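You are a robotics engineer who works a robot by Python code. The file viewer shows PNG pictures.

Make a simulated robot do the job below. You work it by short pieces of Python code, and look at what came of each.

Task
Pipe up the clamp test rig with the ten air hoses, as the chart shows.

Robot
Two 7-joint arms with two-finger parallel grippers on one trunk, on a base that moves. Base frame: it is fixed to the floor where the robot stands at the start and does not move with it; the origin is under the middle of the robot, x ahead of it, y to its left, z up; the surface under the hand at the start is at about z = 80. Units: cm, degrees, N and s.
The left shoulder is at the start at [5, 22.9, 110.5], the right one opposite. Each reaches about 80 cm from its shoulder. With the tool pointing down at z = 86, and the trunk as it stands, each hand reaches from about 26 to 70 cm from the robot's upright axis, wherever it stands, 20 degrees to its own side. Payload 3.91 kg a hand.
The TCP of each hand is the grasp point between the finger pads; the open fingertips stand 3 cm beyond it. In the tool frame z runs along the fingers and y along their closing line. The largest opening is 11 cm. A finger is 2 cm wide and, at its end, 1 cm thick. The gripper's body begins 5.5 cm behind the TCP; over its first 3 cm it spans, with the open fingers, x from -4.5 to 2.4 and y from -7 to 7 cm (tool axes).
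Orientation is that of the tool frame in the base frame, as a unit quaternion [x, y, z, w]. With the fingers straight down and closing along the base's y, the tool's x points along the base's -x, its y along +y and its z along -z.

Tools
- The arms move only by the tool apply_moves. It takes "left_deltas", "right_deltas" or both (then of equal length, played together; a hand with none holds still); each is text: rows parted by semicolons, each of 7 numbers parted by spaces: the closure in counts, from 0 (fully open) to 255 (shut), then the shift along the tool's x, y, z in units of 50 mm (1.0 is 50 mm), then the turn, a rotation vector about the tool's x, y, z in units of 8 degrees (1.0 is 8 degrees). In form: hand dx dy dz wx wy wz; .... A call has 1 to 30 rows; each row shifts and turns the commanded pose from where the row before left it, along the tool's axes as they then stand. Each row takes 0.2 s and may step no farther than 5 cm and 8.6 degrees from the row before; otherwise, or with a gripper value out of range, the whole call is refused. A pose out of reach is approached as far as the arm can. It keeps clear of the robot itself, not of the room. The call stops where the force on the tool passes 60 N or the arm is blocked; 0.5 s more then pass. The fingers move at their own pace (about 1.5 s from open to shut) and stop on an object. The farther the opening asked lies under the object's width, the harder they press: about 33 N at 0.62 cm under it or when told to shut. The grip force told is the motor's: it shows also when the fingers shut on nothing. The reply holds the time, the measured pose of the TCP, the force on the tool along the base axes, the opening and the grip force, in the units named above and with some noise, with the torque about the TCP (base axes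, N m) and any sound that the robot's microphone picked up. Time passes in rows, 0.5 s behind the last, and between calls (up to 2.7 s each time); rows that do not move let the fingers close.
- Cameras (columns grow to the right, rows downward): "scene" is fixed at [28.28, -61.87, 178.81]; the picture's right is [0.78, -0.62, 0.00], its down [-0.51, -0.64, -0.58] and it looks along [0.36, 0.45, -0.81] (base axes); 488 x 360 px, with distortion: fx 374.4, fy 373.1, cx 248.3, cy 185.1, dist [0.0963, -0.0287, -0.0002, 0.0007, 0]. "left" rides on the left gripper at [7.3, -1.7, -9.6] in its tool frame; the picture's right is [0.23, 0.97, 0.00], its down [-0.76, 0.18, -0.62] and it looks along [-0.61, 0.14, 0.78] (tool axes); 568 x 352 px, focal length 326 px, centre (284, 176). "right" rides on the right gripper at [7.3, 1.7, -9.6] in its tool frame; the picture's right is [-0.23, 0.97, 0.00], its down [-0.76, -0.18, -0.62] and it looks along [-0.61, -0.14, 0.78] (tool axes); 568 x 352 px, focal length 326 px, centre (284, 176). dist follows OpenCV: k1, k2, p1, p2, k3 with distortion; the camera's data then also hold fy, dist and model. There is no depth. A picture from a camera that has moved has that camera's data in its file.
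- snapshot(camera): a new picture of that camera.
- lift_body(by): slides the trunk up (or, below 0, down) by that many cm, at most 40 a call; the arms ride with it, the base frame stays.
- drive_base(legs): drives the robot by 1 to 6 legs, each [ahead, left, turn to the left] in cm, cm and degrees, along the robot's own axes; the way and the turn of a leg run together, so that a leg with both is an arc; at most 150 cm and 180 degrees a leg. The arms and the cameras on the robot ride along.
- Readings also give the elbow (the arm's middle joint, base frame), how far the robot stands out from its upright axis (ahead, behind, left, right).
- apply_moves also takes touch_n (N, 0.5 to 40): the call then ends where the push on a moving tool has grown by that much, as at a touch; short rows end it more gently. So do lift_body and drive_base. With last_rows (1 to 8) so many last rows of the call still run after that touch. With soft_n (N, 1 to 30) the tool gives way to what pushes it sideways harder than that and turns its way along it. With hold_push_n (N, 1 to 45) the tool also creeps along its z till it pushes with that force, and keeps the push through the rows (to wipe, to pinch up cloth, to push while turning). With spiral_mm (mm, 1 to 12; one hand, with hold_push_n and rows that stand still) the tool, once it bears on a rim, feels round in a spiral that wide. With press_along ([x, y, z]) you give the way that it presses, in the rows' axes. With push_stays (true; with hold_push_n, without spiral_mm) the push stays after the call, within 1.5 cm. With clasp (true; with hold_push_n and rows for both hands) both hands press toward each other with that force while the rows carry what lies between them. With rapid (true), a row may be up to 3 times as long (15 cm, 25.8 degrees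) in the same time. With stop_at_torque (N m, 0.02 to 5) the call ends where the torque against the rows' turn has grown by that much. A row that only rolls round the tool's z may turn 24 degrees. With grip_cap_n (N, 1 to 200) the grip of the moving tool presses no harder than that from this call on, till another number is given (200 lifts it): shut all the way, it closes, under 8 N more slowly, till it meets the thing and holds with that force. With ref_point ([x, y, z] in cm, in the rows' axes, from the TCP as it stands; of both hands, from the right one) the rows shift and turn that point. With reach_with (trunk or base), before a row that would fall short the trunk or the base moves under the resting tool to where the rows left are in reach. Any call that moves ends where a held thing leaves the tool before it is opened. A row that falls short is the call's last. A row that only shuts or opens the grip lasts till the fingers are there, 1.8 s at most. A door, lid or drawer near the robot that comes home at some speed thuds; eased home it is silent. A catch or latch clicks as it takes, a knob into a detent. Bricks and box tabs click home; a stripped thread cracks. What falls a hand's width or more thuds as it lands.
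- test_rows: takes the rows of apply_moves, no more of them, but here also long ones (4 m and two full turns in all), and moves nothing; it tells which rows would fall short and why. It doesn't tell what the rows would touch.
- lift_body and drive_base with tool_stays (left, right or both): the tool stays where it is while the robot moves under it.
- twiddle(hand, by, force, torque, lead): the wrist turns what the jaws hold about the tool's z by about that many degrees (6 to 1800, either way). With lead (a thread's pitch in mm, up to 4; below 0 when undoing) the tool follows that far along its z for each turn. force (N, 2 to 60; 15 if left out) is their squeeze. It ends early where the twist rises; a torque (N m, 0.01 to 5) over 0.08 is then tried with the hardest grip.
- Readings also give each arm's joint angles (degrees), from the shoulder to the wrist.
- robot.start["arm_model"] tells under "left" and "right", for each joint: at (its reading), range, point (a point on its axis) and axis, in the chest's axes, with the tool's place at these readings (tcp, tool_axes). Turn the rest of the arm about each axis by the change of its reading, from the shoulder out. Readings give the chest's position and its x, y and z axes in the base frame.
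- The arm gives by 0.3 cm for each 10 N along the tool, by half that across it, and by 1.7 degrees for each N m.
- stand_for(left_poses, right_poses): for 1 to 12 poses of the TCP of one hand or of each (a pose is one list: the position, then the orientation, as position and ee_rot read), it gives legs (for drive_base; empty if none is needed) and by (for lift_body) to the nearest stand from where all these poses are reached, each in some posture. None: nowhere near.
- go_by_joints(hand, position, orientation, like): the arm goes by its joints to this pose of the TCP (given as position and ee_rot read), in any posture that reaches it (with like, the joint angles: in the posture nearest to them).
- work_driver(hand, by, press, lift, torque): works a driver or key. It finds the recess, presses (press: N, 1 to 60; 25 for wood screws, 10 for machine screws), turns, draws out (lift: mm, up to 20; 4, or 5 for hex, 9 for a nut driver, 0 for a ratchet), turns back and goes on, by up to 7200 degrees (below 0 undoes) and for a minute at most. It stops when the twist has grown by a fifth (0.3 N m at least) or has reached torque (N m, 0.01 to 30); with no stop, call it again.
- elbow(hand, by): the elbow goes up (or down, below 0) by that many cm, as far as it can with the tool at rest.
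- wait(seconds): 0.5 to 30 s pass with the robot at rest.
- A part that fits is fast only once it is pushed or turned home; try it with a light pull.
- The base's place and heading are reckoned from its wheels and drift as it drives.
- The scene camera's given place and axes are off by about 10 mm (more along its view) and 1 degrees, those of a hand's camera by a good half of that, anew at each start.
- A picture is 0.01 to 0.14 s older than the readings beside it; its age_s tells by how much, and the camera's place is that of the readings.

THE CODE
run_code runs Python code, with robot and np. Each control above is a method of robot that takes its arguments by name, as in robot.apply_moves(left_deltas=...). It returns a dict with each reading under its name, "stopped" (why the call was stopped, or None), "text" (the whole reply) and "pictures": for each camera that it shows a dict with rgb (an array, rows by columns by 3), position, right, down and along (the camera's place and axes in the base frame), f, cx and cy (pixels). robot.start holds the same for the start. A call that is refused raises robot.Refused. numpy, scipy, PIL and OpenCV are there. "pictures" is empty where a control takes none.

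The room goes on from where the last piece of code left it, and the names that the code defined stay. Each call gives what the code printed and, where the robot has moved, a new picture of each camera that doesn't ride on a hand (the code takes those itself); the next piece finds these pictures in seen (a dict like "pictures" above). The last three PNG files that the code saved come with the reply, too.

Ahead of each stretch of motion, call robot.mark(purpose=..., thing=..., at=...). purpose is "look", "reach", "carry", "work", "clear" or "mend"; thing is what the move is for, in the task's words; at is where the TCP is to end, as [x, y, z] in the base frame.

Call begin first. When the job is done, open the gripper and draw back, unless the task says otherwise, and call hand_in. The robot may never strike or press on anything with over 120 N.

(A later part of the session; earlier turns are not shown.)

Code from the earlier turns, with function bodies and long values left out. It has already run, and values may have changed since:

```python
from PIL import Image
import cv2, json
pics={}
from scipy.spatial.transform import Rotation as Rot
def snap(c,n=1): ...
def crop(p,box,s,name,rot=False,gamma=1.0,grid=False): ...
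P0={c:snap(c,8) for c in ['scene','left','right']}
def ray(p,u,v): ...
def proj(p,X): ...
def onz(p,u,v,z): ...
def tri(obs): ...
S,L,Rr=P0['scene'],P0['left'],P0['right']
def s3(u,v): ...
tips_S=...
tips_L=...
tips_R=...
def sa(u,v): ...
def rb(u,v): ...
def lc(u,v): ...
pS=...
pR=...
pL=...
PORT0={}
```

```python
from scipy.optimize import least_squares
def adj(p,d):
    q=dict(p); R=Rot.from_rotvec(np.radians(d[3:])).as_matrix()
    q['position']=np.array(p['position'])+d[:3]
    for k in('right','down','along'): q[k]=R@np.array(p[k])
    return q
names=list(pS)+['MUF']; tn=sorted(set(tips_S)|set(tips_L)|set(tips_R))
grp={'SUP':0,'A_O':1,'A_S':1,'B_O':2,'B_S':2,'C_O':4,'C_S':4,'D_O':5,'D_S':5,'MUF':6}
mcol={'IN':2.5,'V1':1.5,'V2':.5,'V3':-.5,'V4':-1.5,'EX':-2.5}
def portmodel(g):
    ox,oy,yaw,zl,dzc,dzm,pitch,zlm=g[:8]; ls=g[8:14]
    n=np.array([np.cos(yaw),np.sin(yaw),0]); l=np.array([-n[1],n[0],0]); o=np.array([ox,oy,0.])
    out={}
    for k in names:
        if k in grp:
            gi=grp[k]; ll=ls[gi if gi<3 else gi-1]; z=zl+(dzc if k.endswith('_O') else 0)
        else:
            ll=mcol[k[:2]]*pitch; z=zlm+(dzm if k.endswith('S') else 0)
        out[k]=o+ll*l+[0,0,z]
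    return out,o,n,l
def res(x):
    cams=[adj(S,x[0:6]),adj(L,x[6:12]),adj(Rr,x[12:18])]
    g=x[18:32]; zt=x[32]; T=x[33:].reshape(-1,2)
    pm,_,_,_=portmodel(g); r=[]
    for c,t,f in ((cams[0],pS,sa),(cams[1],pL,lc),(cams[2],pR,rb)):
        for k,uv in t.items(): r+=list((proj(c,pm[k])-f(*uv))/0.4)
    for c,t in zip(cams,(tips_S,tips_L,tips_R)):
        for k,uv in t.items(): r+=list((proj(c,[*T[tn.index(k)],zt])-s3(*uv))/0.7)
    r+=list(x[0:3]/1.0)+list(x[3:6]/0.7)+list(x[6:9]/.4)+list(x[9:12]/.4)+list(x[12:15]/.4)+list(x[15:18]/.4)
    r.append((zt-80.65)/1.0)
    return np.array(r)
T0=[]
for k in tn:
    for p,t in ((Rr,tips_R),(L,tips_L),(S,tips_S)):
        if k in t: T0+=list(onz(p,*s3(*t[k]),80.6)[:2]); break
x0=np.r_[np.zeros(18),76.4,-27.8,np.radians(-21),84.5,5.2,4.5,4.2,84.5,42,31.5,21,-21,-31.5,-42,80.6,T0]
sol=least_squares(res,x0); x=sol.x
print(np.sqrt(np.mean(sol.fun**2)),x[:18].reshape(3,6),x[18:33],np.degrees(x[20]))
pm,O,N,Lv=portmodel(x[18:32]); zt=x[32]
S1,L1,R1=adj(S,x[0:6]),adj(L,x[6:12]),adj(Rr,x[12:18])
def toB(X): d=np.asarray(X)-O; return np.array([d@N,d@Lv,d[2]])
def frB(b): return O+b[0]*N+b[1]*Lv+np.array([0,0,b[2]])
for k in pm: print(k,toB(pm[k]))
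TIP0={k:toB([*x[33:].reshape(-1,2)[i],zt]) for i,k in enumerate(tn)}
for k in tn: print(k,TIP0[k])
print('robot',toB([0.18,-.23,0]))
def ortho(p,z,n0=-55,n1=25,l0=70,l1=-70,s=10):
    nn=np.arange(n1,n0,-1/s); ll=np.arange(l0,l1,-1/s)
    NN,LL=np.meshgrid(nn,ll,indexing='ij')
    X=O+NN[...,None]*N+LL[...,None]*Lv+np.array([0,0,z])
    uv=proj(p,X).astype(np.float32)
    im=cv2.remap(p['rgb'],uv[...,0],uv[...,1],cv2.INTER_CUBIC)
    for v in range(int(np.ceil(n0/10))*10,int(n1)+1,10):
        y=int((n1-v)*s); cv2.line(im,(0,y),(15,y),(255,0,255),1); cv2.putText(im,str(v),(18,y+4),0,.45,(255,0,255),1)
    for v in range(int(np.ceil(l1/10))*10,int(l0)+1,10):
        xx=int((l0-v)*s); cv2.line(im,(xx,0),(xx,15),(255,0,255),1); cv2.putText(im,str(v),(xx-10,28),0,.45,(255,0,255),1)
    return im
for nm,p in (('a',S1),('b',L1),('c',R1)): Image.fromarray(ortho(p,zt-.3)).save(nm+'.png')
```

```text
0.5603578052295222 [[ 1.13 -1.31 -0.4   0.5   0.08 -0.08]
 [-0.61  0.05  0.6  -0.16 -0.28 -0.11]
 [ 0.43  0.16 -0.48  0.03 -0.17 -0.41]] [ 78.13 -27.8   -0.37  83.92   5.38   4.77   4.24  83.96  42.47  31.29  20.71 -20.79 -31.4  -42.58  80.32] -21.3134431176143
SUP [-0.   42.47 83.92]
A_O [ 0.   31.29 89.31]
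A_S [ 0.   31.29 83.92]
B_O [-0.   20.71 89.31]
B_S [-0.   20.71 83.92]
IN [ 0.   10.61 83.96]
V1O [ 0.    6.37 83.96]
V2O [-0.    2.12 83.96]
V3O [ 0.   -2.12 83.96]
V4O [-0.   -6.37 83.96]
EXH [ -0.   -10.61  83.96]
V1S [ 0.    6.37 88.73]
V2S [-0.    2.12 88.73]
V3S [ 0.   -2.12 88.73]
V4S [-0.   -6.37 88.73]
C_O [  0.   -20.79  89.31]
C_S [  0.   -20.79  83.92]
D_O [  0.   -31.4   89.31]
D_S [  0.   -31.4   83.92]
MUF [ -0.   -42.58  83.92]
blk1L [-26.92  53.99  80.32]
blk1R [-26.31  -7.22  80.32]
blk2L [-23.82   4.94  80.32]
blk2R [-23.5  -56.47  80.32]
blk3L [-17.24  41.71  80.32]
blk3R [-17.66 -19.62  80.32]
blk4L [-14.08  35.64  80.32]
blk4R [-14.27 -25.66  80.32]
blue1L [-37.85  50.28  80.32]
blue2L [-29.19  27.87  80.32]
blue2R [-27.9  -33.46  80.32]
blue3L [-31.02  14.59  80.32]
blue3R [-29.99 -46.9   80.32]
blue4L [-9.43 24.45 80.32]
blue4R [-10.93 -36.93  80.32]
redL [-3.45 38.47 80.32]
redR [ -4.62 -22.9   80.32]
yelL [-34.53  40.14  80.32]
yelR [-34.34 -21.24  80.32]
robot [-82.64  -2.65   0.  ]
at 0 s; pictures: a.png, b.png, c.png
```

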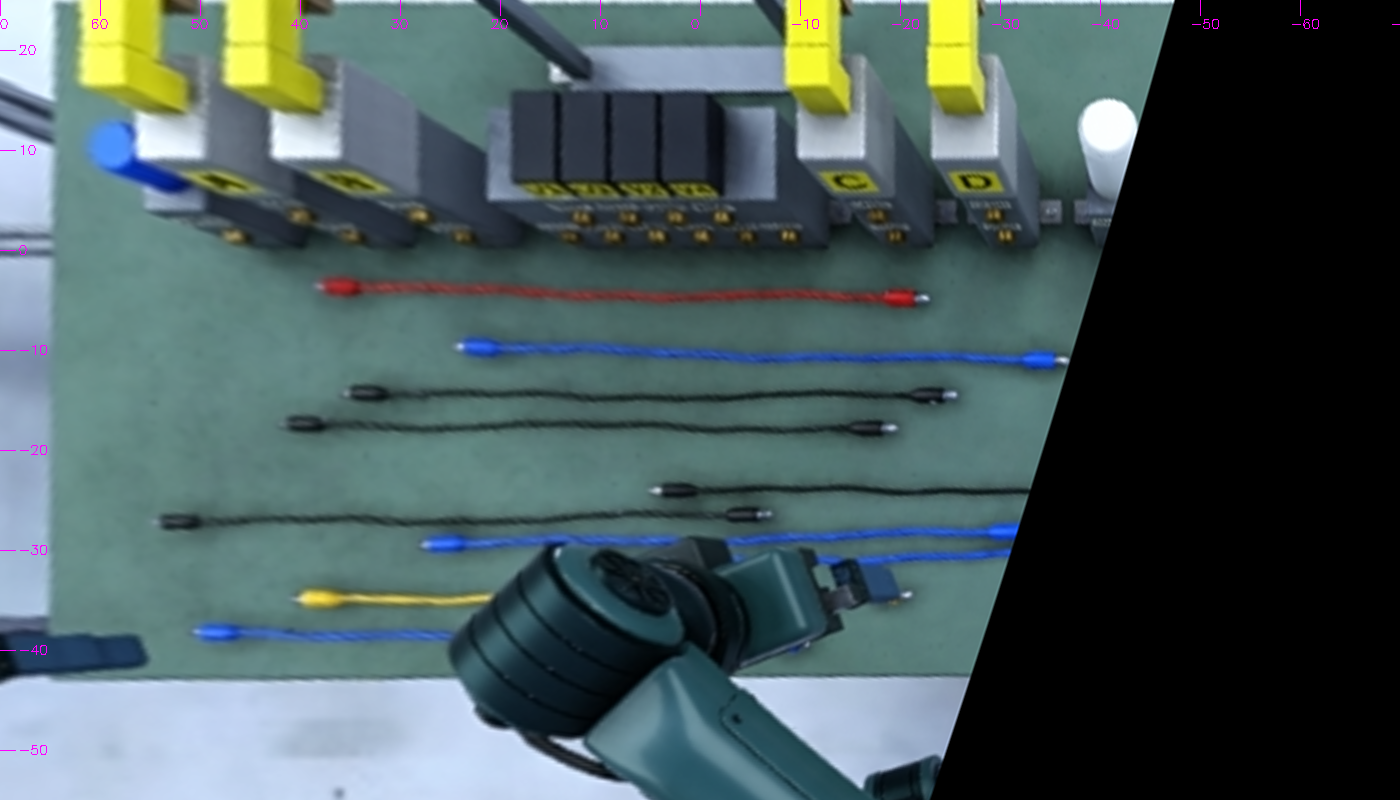

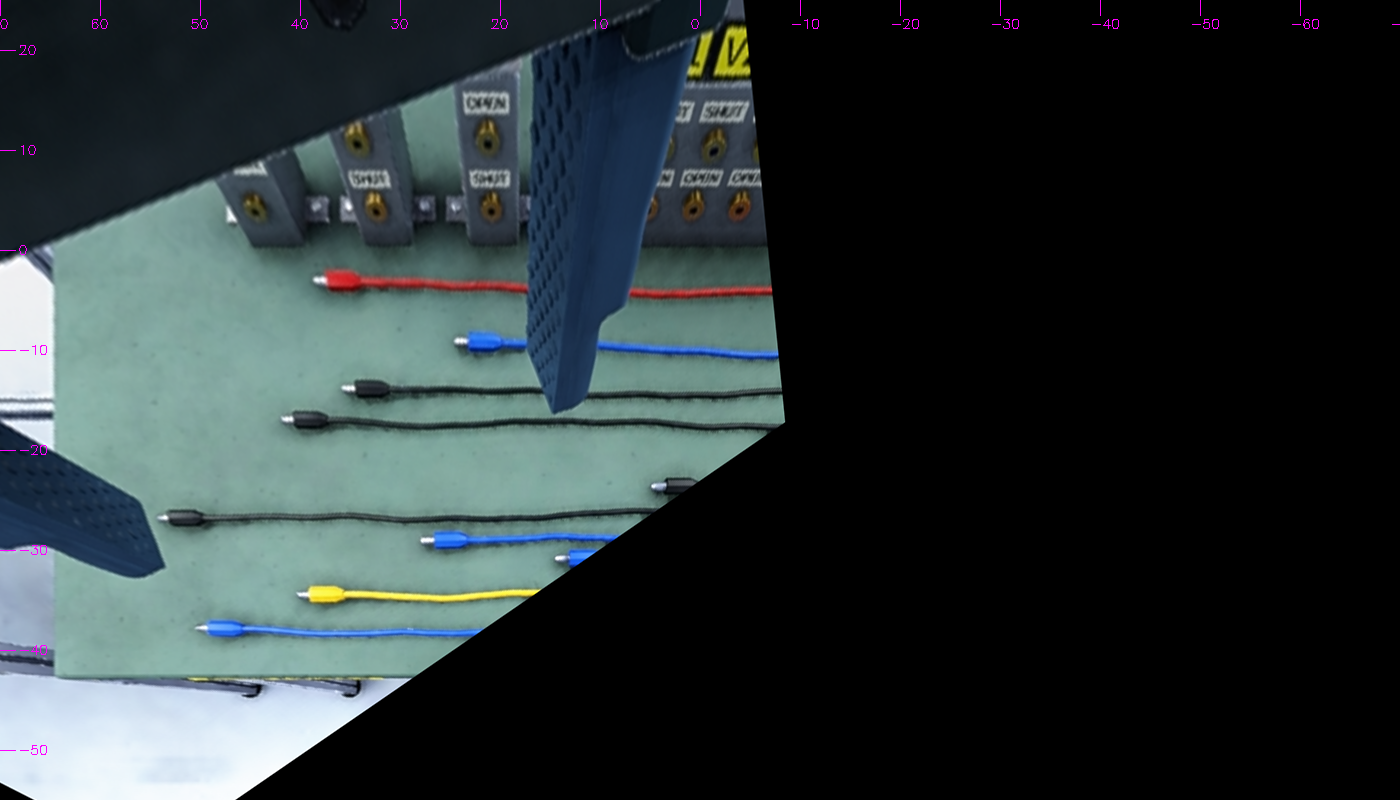

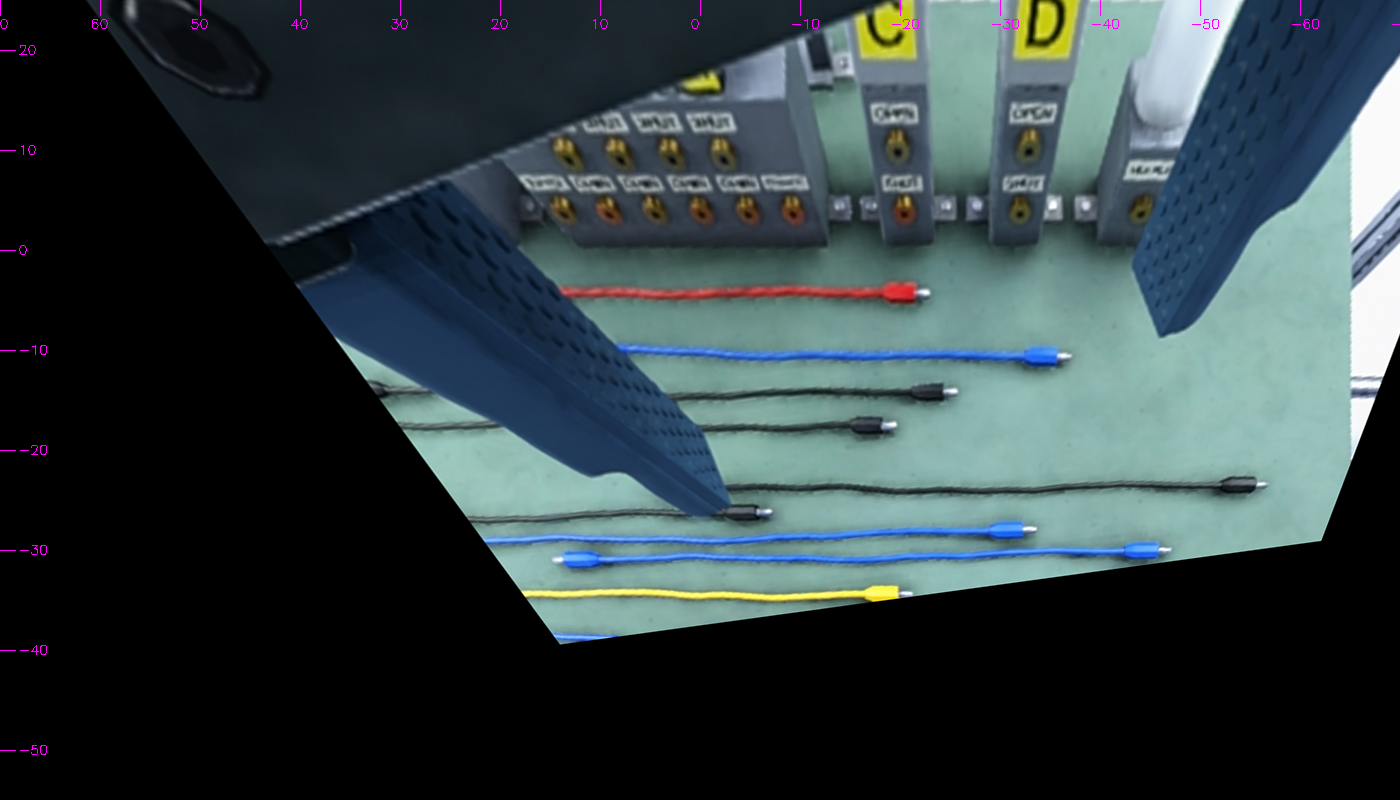

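```python
def Tof(pos,q): 
    T=np.eye(4); T[:3,:3]=Rot.from_quat(q).as_matrix(); T[:3,3]=pos; return T
st=robot.start
def drawbox(im,p,T,lo,hi,box,s,col):
    cs=np.array([[a,b,c] for a in(lo[0],hi[0]) for b in(lo[1],hi[1]) for c in(lo[2],hi[2])])
    uv=(proj(p,cs@T[:3,:3].T+T[:3,3])-box[:2]+.5)*s
    for i in range(8):
        for j in range(i):
            if bin(i^j).count('1')==1: cv2.line(im,tuple(uv[i].astype(int)),tuple(uv[j].astype(int)),col,1)
for h,box,nm in(('left',(40,0,180,140),'a.png'),('right',(100,180,260,340),'b.png')):
    im=np.array(crop(S,box,8,nm,gamma=0.55))
    T=Tof(st[h+'_position'],st[h+'_ee_rot'])
    drawbox(im,S1,T,(-4.5,-7,-8.5),(2.4,7,-5.5),np.array(box),8,(255,0,0))
    drawbox(im,S1,T,(-1,-6.5,2.9),(1,6.5,3),np.array(box),8,(255,255,0))
    cy=-1.7 if h=='left' else 1.7
    drawbox(im,S1,T,(7.1,cy-.2,-9.8),(7.5,cy+.2,-9.4),np.array(box),8,(0,255,0))
    drawbox(im,S1,T,(-.1,-.1,-19),(.1,.1,0),np.array(box),8,(255,0,255))
    Image.fromarray(im).save(nm)
crop(S,(0,180,200,360),6,'c.png',gamma=0.6)
```

```text
at 0 s; pictures: a.png, b.png, c.png
```

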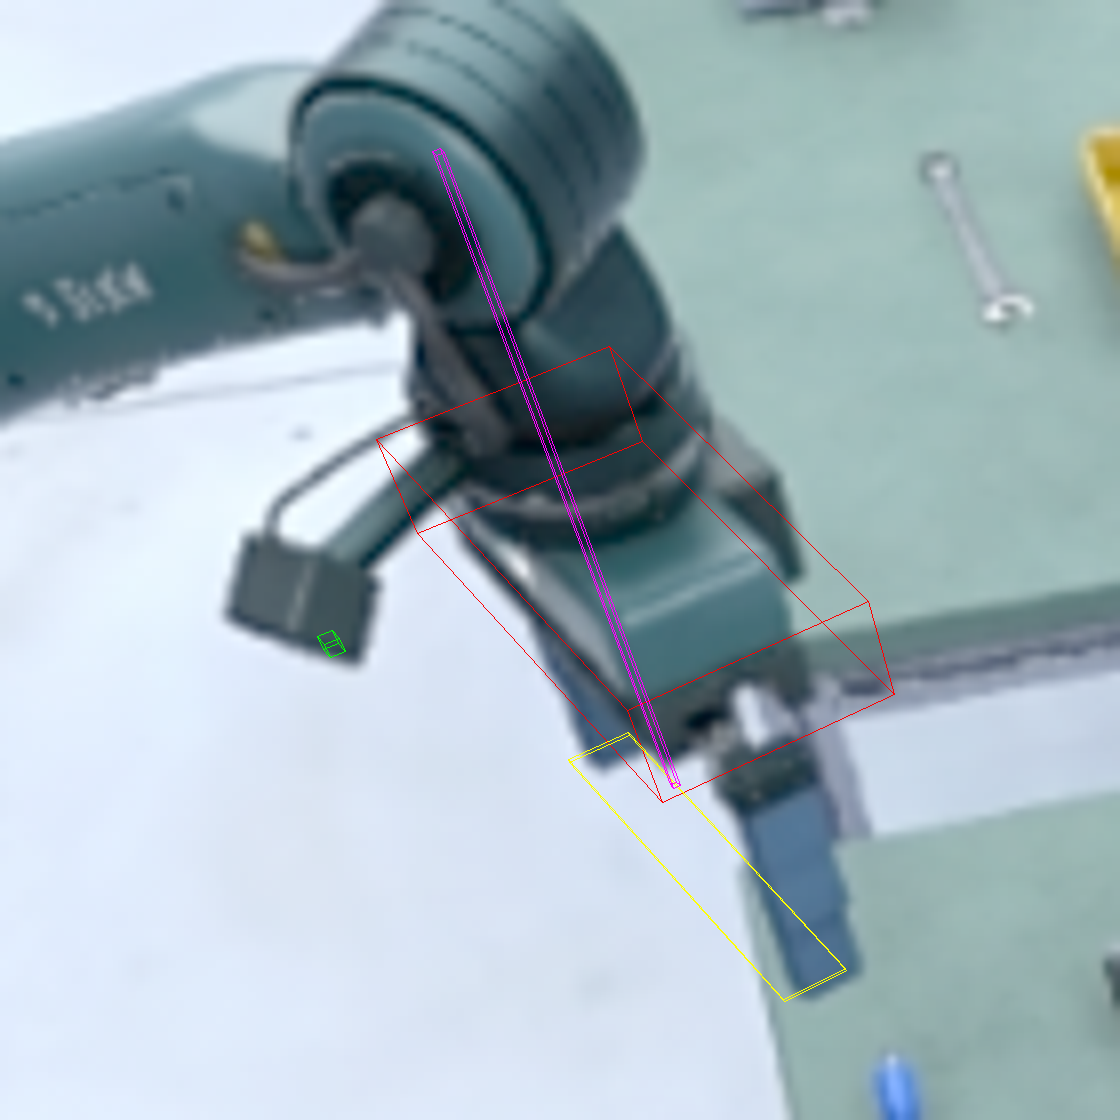

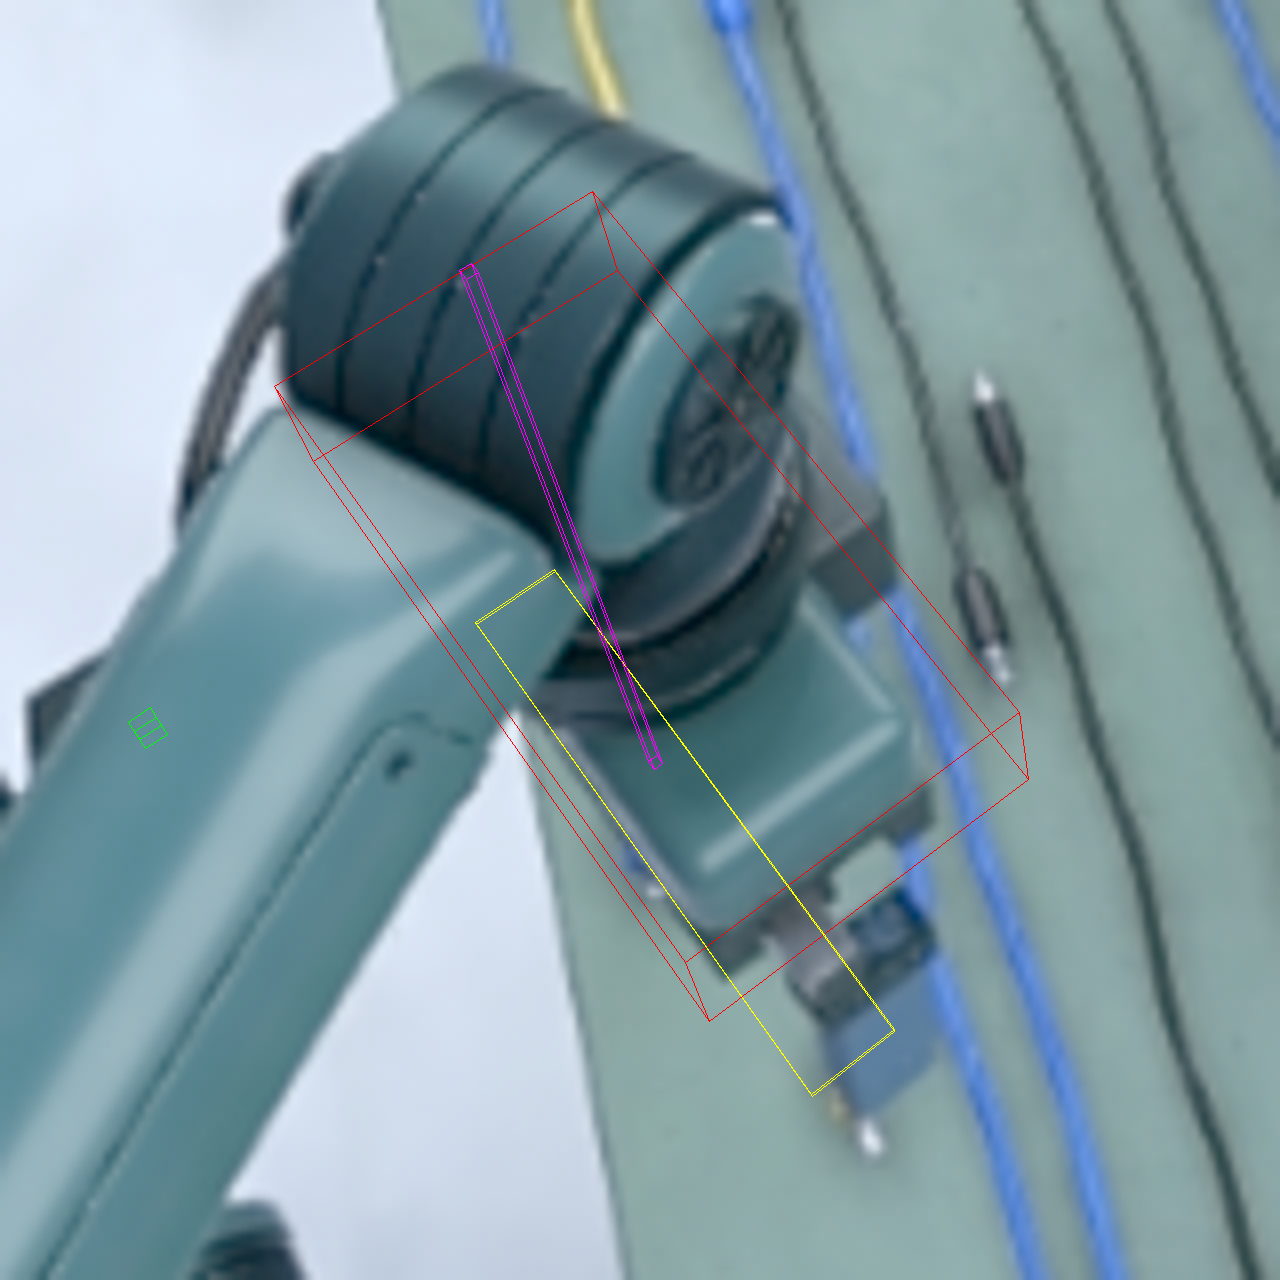

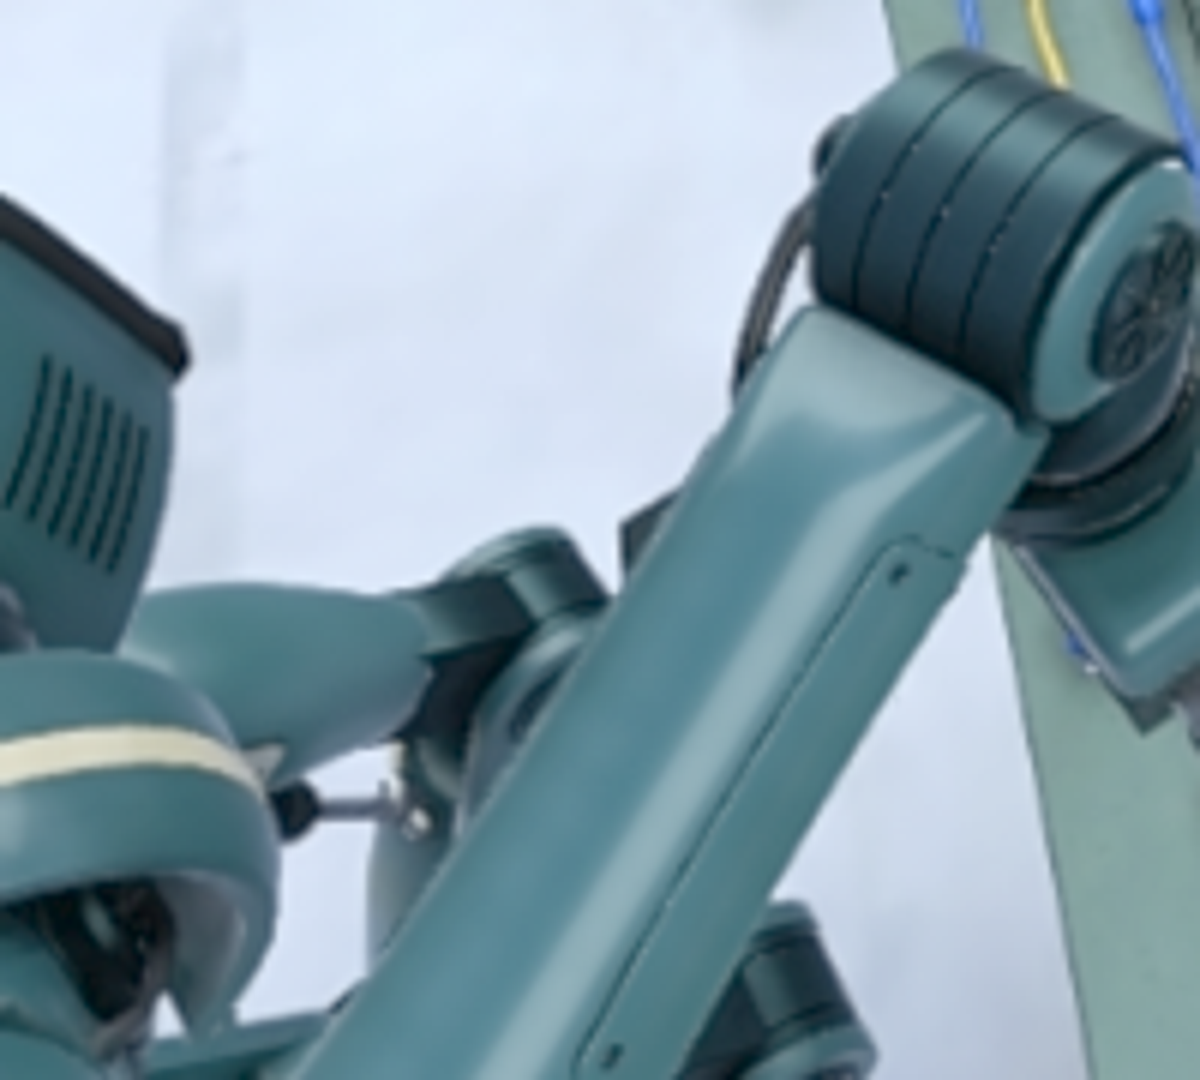

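```python
def toolcam(h,p,T):
    Ri=T[:3,:3].T
    return dict(p,position=Ri@(np.array(p['position'])-T[:3,3]),right=Ri@p['right'],down=Ri@p['down'],along=Ri@p['along'])
out=[]
for h,p in(('left',L),('right',Rr)):
    T=Tof(st[h+'_position'],st[h+'_ee_rot']); c=toolcam(h,p,T)
    print(h,c['position'],c['right'],c['down'],c['along'])
    for y in(-5.5,5.5):
        s=60; zz=np.arange(-5,5,1/s); xx=np.arange(-3,3,1/s); Z,X=np.meshgrid(zz,xx,indexing='ij')
        uv=proj(c,np.stack([X,np.full_like(X,y),Z],-1)).astype(np.float32)
        im=cv2.remap((255*(p['rgb']/255.)**.6).astype(np.uint8),uv[...,0],uv[...,1],cv2.INTER_CUBIC)
        for xv in(-1,0,1): cv2.line(im,(int((xv+3)*s),0),(int((xv+3)*s),600),(255,0,0),1)
        for zv in(0,3): cv2.line(im,(0,int((zv+5)*s)),(360,int((zv+5)*s)),(255,0,0),1)
        out.append(im)
    for uv in({'left':[(130,650),(1530,850)],'right':[]}[h]):
        o,d=ray(c,*s3(*uv)); print('palm corner',o+d*(2.4-o[0])/d[0], o+d*(-5.5-o[2])/d[2])
Image.fromarray(np.hstack(out)).save('a.png')
for z in(10,20,30,40): print(z,onz(S1,135,337,z),onz(S1,143,355,z),onz(S1,100,280,z))
crop(L,(300,0,568,300),5,'b.png',rot=True,gamma=.8)
```

```text
left [ 7.2  -1.63 -9.61] [ 0.23  0.97 -0.  ] [-0.76  0.18 -0.62] [-0.61  0.14  0.78]
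palm corner [ 2.4  -4.68 -5.72] [ 2.12 -4.86 -5.5 ]
palm corner [ 2.4   4.39 -5.65] [ 2.22  4.62 -5.5 ]
right [ 7.28  1.64 -9.41] [-0.23  0.97 -0.  ] [-0.76 -0.18 -0.62] [-0.61 -0.14  0.78]
10 [17.67  0.5  10.  ] [16.89 -7.83 10.  ] [17.25 33.13 10.  ]
20 [18.37 -3.28 20.  ] [ 17.63 -11.12  20.  ] [17.98 27.41 20.  ]
30 [19.06 -7.06 30.  ] [ 18.37 -14.4   30.  ] [18.7  21.69 30.  ]
40 [ 19.76 -10.84  40.  ] [ 19.12 -17.69  40.  ] [19.42 15.97 40.  ]
at 0 s; pictures: a.png, b.png
```

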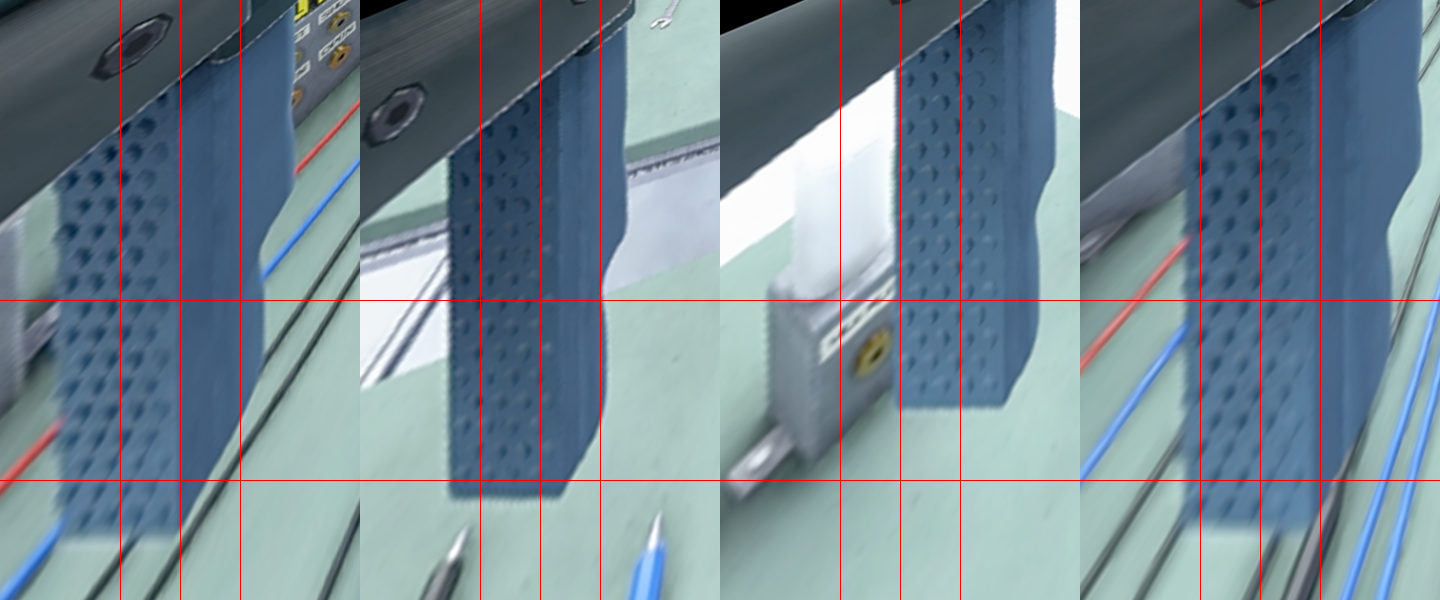

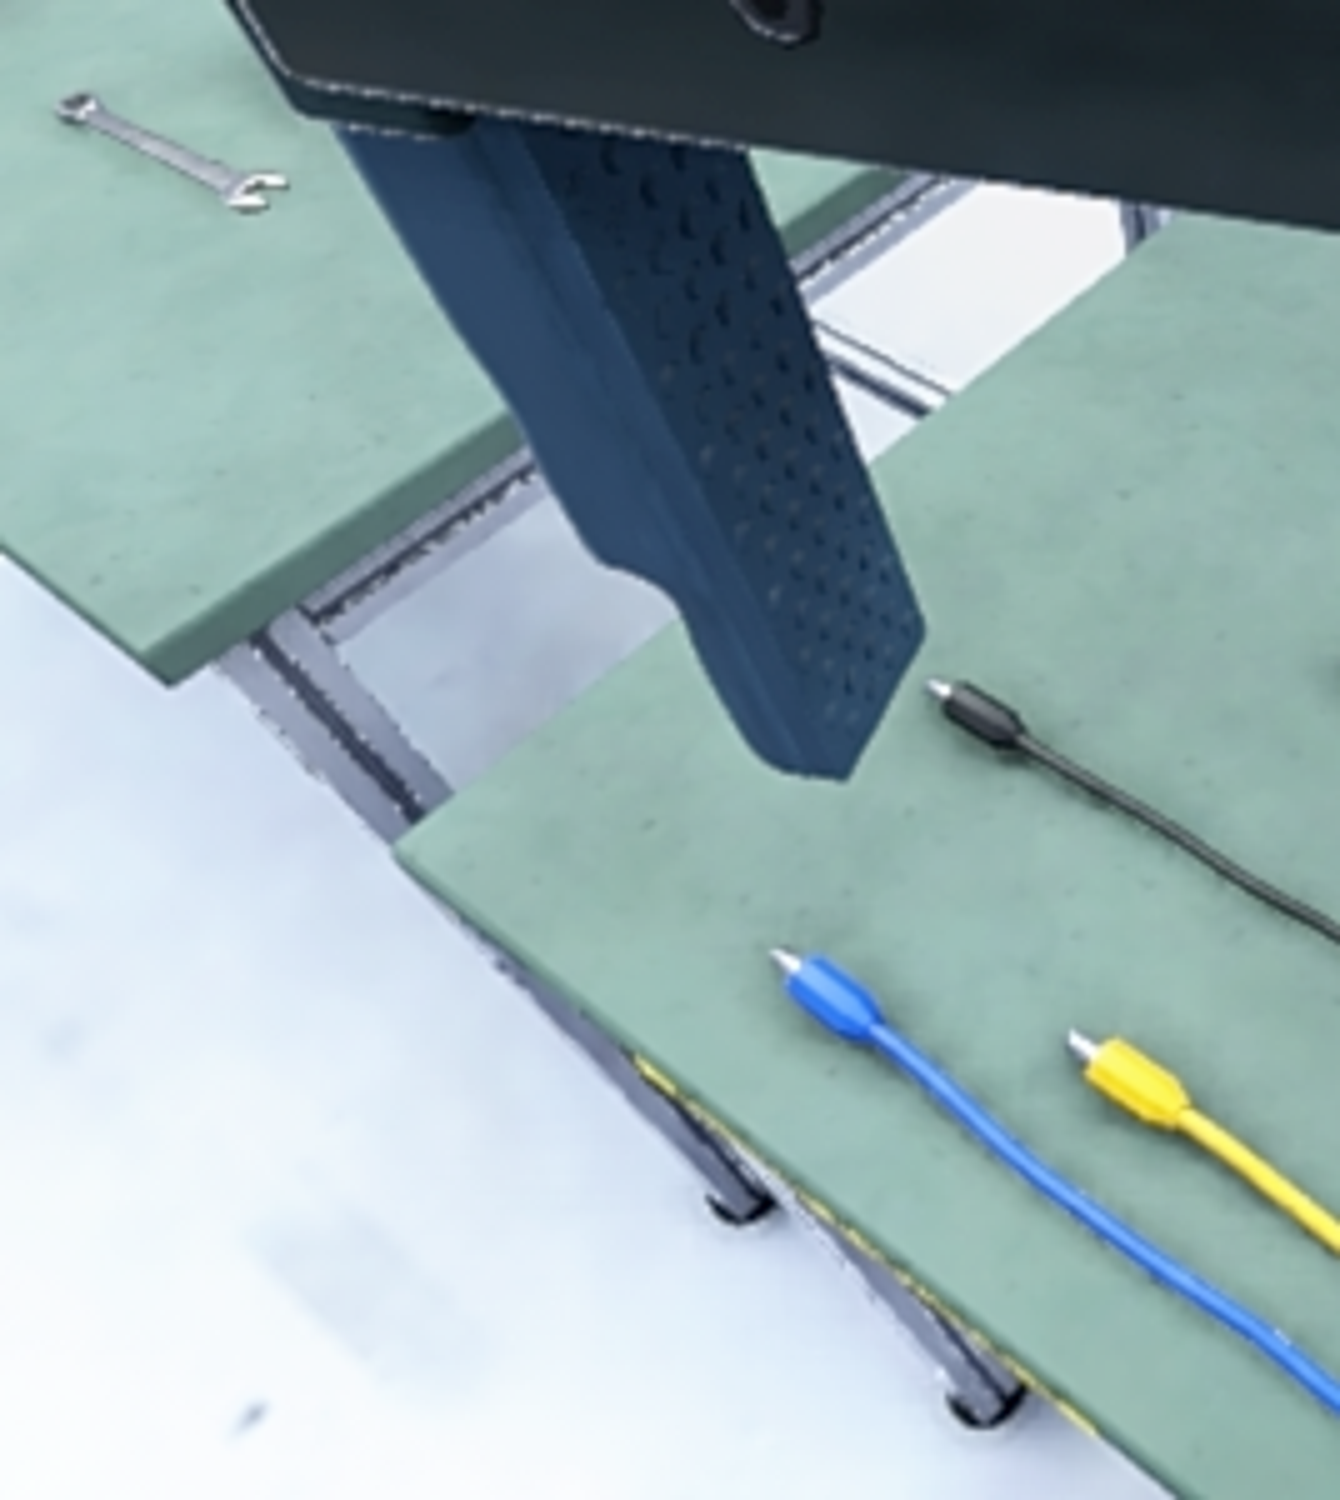

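```python
AM=st['arm_model']
def rodr(a,t):
    K=np.array([[0,-a[2],a[1]],[a[2],0,-a[0]],[-a[1],a[0],0]]); return np.eye(3)+np.sin(t)*K+(1-np.cos(t))*K@K
KM={}
for h in AM:
    m=AM[h]; ax=np.array(m['axis']); ax/=np.linalg.norm(ax,axis=1)[:,None]
    KM[h]=dict(at=np.array(m['at']),ax=ax,pt=np.array(m['point']),tcp=np.array(m['tcp']),R=Rot.from_matrix(np.array(m['tool_axes']).T).as_matrix(),rng=np.array(m['range']))
def fk(h,q):
    m=KM[h]; R=np.eye(3); t=np.zeros(3); pts=[];axs=[]
    for i in range(7):
        pts.append(R@m['pt'][i]+t); axs.append(R@m['ax'][i])
        Ri=rodr(m['ax'][i],np.radians(q[i]-m['at'][i])); ti=m['pt'][i]-Ri@m['pt'][i]
        t=R@ti+t; R=R@Ri
    return R@m['tcp']+t,R@m['R'],np.array(pts),np.array(axs)
def ik(h,p,R,q0,it=60,opt=True):
    m=KM[h]; q=np.array(q0,float); lo,hi=m['rng'].T
    for k in range(it):
        P,Rq,pts,axs=fk(h,q)
        e=np.r_[p-P,20*Rot.from_matrix(R@Rq.T).as_rotvec()]
        J=np.vstack([np.cross(axs,P-pts).T,20*axs.T])
        Jp=J.T@np.linalg.inv(J@J.T+.5*np.eye(6)); dq=np.degrees(Jp@e)
        if opt and k<it-10:
            g=60*(np.exp(-(q-lo)/12)-np.exp(-(hi-q)/12))
            nv=np.linalg.svd(J)[2][-1]; dq+=np.clip(nv@g,-4,4)*nv
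        s=max(1,np.abs(dq).max()/15); q=np.clip(q+dq/s,lo,hi)
    P,Rq,pts,_=fk(h,q)
    return q,np.linalg.norm(p-P)+20*np.linalg.norm(Rot.from_matrix(R@Rq.T).as_rotvec()),np.minimum(q-lo,hi-q),pts[3]
TH=24.
def toolR(yaw,roll=0,th=None,pitch=0):
    # yaw of plug axis (deg), roll>0 leans the hand to the plug's left
    th=np.radians(TH if th is None else th)
    z=np.array([np.sin(th),0,-np.cos(th)]); x=np.array([-np.cos(th),0,-np.sin(th)])
    R=np.stack([x,np.cross(z,x),z],1)
    return Rot.from_euler('z',yaw,degrees=True).as_matrix()@Rot.from_euler('y',-pitch,degrees=True).as_matrix()@Rot.from_euler('x',-roll,degrees=True).as_matrix()@R
ZG=2.75
def gp(c,R): return np.array(c,float)-R[:,2]*ZG
for h,sg in(('left',1),('right',-1)):
  if h=='left':
    for ch in(110.5,102,95):
      for rn in(-68,):
        print('chest',ch,'rn',rn)
        for nm,c,R in [('pick far',(-5,28,80.5),toolR(90)),('pick far+12',(-14,43,80.5),toolR(90)),('pick far-12',(-14,13,80.5),toolR(90)),('pick near',(-38,28,80.5),toolR(90)),('pick near+',(-38,43,80.5),toolR(90)),('pick near-',(-38,13,80.5),toolR(90)),
                       ('ins',(-1.3,15,84),toolR(0)),('ins0',(-1.3,3,84),toolR(0)),('ins-',(-1.3,-5,84),toolR(0)),('ins27',(-1.3,27,84),toolR(0)),('ins35',(-1.3,35,84),toolR(0)),('insroll',(-1.3,15,84),toolR(0,40)),('insroll3',(-1.3,3,84),toolR(0,40)),('insroll27',(-1.3,27,84),toolR(0,40))]:
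            p=gp(c,R)-[rn,0,ch]
            q,e,mg,el=ik(h,p,R,[60,60,-40,70,-60,80,-120],100)
            print('  ',nm,q.round(0),round(e,2),mg.min().round(0),el+[0,0,ch])
```

```text
chest 110.5 rn -68
   pick far [  85.   14. -105.   38. -102.   86.  -64.] 0.0 29.0 [ 35.34  28.73 107.24]
   pick far+12 [  88.   48. -106.   73. -108.   84.  -60.] 0.0 31.0 [ 27.22  44.57 109.22]
   pick far-12 [  91.    9. -113.   66.  -93.   90.  -33.] 0.0 25.0 [ 35.91  26.   110.35]
   pick near [  95.   53. -120.  135. -109.   94.   -6.] 0.0 9.0 [ 24.92  46.73 111.22]
   pick near+ [  61.   86.  -83.  130. -122.   93.  -42.] 0.0 14.0 [  8.73  53.69 108.72]
   pick near- [  98.   17. -119.  123.  -92.   87.   13.] 0.0 21.0 [ 34.92  30.53 113.92]
   ins [  87.   23.  -98.   64. -106.   63. -133.] 0.0 39.0 [ 34.3   33.06 108.65]
   ins0 [  86.    4.  -96.   51. -108.   66. -128.] 0.0 27.0 [ 35.96  23.2  107.94]
   ins- [  84.  -14.  -93.   28. -109.   67. -133.] 0.0 9.0 [ 34.45  13.58 107.16]
   ins27 [  87.   36.  -99.   66. -101.   59. -146.] 0.0 26.0 [ 31.1   39.69 109.05]
   ins35 [  87.   42.  -99.   61.  -95.   57. -158.] 0.0 14.0 [ 29.18  42.36 109.08]
   insroll [  64.   33.  -61.   62.  -88.   54. -156.] 0.0 16.0 [29.65 38.19 99.38]
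   insroll3 [  72.   22.  -78.   61.  -89.   43. -141.] 0.0 31.0 [ 33.16  32.72 101.79]
   insroll27 [  59.   36.  -43.   52.  -89.   67. -172.] 0.74 0.0 [27.81 40.11 98.31]
chest 102 rn -68
   pick far [  96.   16. -111.   43.  -94.   92.  -64.] 0.0 23.0 [ 35.19  29.85 104.38]
   pick far+12 [ 102.   49. -112.   77. -101.   90.  -63.] 0.0 25.0 [ 26.48  45.05 105.66]
   pick far-12 [ 104.    9. -116.   69.  -82.   93.  -35.] 0.0 22.0 [ 35.23  26.24 108.36]
   pick near [ 116.   54. -122.  139.  -92.   96.   -9.] 0.0 5.0 [ 23.16  46.97 109.51]
   pick near+ [  63.   89.  -66.  134. -110.  104.  -47.] 0.0 10.0 [  7.35  53.88 101.69]
   pick near- [ 115.   18. -116.  126.  -75.   86.    9.] 0.0 18.0 [ 32.53  30.82 114.01]
   ins [  96.   23.  -98.   65.  -99.   70. -135.] 0.0 37.0 [ 34.1  33.4 104.9]
   ins0 [  95.    5.  -96.   52. -101.   72. -130.] 0.0 28.0 [ 35.96  23.6  104.49]
   ins- [  93.  -12.  -93.   32. -102.   73. -134.] 0.0 11.0 [ 34.83  14.32 103.44]
   ins27 [  96.   37.  -98.   67.  -96.   68. -148.] 0.0 24.0 [ 30.78  40.05 104.56]
   ins35 [  96.   43.  -97.   62.  -93.   67. -160.] 0.0 12.0 [ 28.81  42.75 104.13]
   insroll [  73.   35.  -64.   67.  -86.   59. -149.] 0.0 23.0 [30.42 39.38 95.14]
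   insroll3 [  80.   24.  -77.   66.  -88.   50. -135.] 0.0 37.0 [33.78 33.7  97.51]
   insroll27 [  67.   40.  -46.   57.  -87.   72. -166.] 0.0 6.0 [28.38 41.55 93.59]
chest 95 rn -68
   pick far [ 104.   15. -115.   42.  -88.   96.  -67.] 0.0 19.0 [ 34.72  29.3  101.42]
   pick far+12 [ 112.   48. -116.   76.  -95.   95.  -66.] 0.0 20.0 [ 25.89  44.6  102.6 ]
   pick far-12 [ 113.    8. -119.   68.  -74.   96.  -39.] 0.0 19.0 [ 33.87  25.74 106.11]
   pick near [ 132.   54. -122.  138.  -78.   99.  -15.] 0.0 6.0 [ 20.52  46.82 107.35]
   pick near+ [ 111.   88.  -99.  133. -100.  115.  -50.] 0.0 0.0 [ 7.75 53.84 95.72]
   pick near- [ 128.   20. -114.  125.  -63.   88.    1.] 0.0 19.0 [ 29.    31.53 112.74]
   ins [ 104.   22.  -98.   63.  -93.   75. -138.] 0.0 34.0 [ 33.68  32.75 101.78]
   ins0 [ 103.    4.  -97.   49.  -94.   77. -133.] 0.0 27.0 [ 35.38  22.83 101.5 ]
   ins- [ 100.  -15.  -93.   25.  -97.   78. -139.] 0.0 8.0 [ 33.95  12.84 100.09]
   ins27 [ 103.   36.  -98.   64.  -92.   74. -151.] 0.0 21.0 [ 30.64  39.43 100.88]
   ins35 [ 102.   42.  -96.   59.  -91.   74. -162.] 0.0 10.0 [ 28.89  42.1  100.06]
   insroll [  82.   36.  -65.   66.  -83.   65. -146.] 0.0 26.0 [31.12 39.45 91.96]
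   insroll3 [  88.   24.  -77.   65.  -85.   56. -133.] 0.0 39.0 [34.16 33.59 94.21]
   insroll27 [  76.   40.  -50.   56.  -84.   77. -162.] 0.0 10.0 [29.18 41.87 90.44]
at 0 s; pictures: none, as the robot has not moved
```

```python
RB=np.stack([N,Lv,[0,0,1.]],1)
def poseW(c,R):
    return list(frB(gp(c,R)))+list(Rot.from_matrix(RB@R).as_quat())
for nn in(-1.3,5,10,15,20,25):
    try:
        r=robot.stand_for(left_poses=[poseW((nn,42.5,88),toolR(0))],right_poses=[poseW((nn,10.6,88),toolR(0))])
        print(nn,r['text'])
    except Exception as e: print(nn,e)
r=robot.stand_for(left_poses=[poseW((-1.3,42.5,84),toolR(0)),poseW((-6.5,36,80.5),toolR(90))],right_poses=[poseW((-1.3,10.6,84),toolR(0)),poseW((-6,-20.5,80.5),toolR(-90))]); print(r)
S8=snap('scene',30)
im=np.array(crop(S8,(0,190,180,360),7,'a.png',gamma=0.5))
for z,col in((0,(255,0,0)),(25,(255,255,0)),(78,(255,0,255))):
    for rad in(25,):
        t=np.linspace(0,2*np.pi,60); uv=(proj(S1,np.stack([rad*np.cos(t),rad*np.sin(t),0*t+z],1))-[0,190]+.5)*7
        cv2.polylines(im,[uv.astype(np.int32)],False,col,1)
uv=(proj(S1,np.array([[0,0,z] for z in range(0,130,10)]))-[0,190]+.5)*7
for u in uv: cv2.circle(im,tuple(u.astype(int)),3,(0,255,0),-1)
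Image.fromarray(im).save('a.png')
```

```text
-1.3 legs: [[30.0, 7.5, 0.0], [0.0, 0.0, -15.0]]
by: 0.0
5 legs: [[30.0, 7.5, 0.0], [0.0, 0.0, -15.0]]
by: 0.0
10 legs: [[30.0, 7.5, 0.0], [0.0, 0.0, -15.0]]
by: 0.0
15 legs: None
by: None
20 legs: None
by: None
25 legs: None
by: None
{'stopped': None, 'text': 'legs: [[30.0, 7.5, 0.0], [0.0, 0.0, -15.0]]\nby: -10.0', 'legs': [[30.0, 7.5, 0.0], [0.0, 0.0, -15.0]], 'by': -10.0, 'pictures': {}}
at 0 s; pictures: scene, a.png
```

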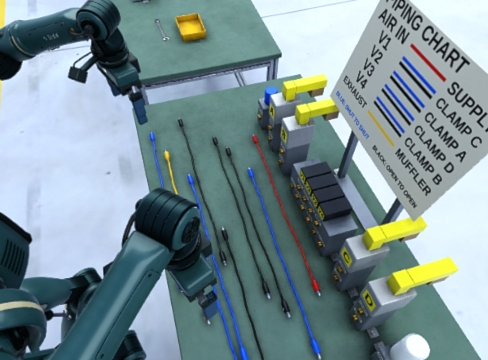

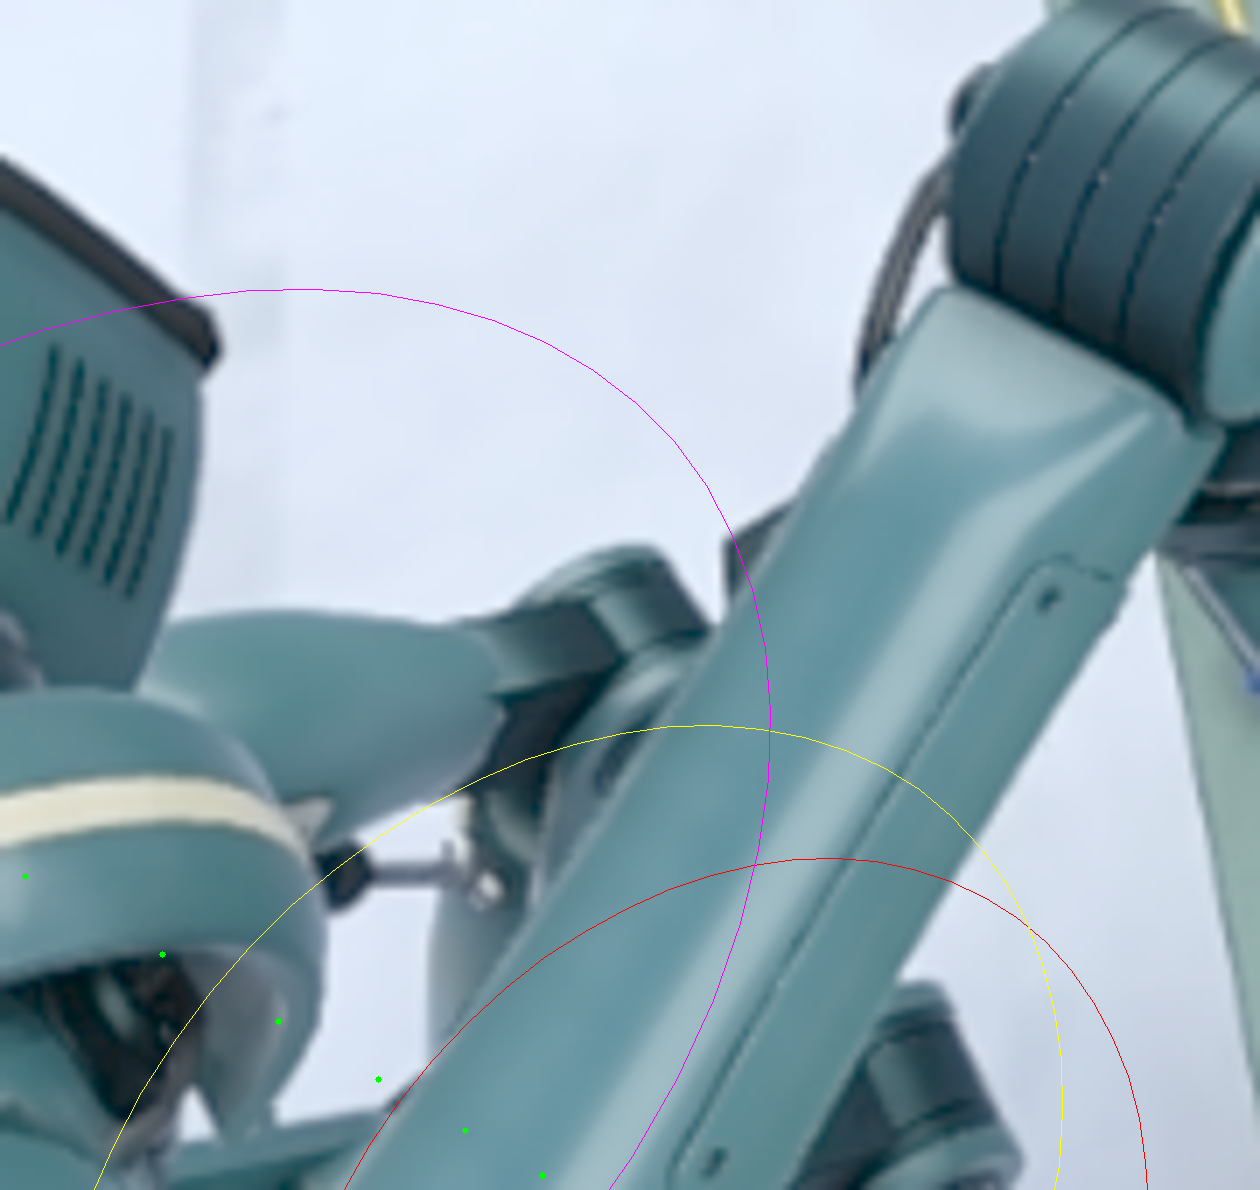

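```python
def tiles(items,s,half,name,gamma=0.7,cols=4,rot=False):
    ts=[]
    for p,(u,v) in items:
        u0,v0=int(round(u))-half,int(round(v))-half
        a=np.pad(p['rgb'],((100,100),(100,100),(0,0)))[v0+100:v0+100+2*half,u0+100:u0+100+2*half]
        a=cv2.resize((255*(a/255.)**gamma).astype(np.uint8),None,fx=s,fy=s,interpolation=cv2.INTER_CUBIC)
        for k in range(2*half):
            if (u0+k)%5==0:
                xx=int((k+.5)*s); cv2.line(a,(xx,0),(xx,8),(255,0,255),1)
                if (u0+k)%10==0: cv2.putText(a,str(u0+k),(xx-12,20),0,.4,(255,0,255),1)
            if (v0+k)%5==0:
                yy=int((k+.5)*s); cv2.line(a,(0,yy),(8,yy),(255,0,255),1)
                if (v0+k)%10==0: cv2.putText(a,str(v0+k),(10,yy+4),0,.4,(255,0,255),1)
        for uu in range(u0,u0+2*half):
            for vv in range(v0,v0+2*half):
                if uu%5==0 and vv%5==0: cv2.circle(a,(int((uu-u0+.5)*s),int((vv-v0+.5)*s)),1,(255,0,0),-1)
        ts.append(a)
    while len(ts)%cols: ts.append(np.zeros_like(ts[0]))
    Image.fromarray(np.vstack([np.hstack(ts[i:i+cols]) for i in range(0,len(ts),cols)])).save(name)
tiles([(L,(155,105)),(L,(395,160)),(Rr,(150,157)),(Rr,(415,100))],12,30,'a.png',cols=2)
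```

```text
at 0 s; pictures: a.png
```

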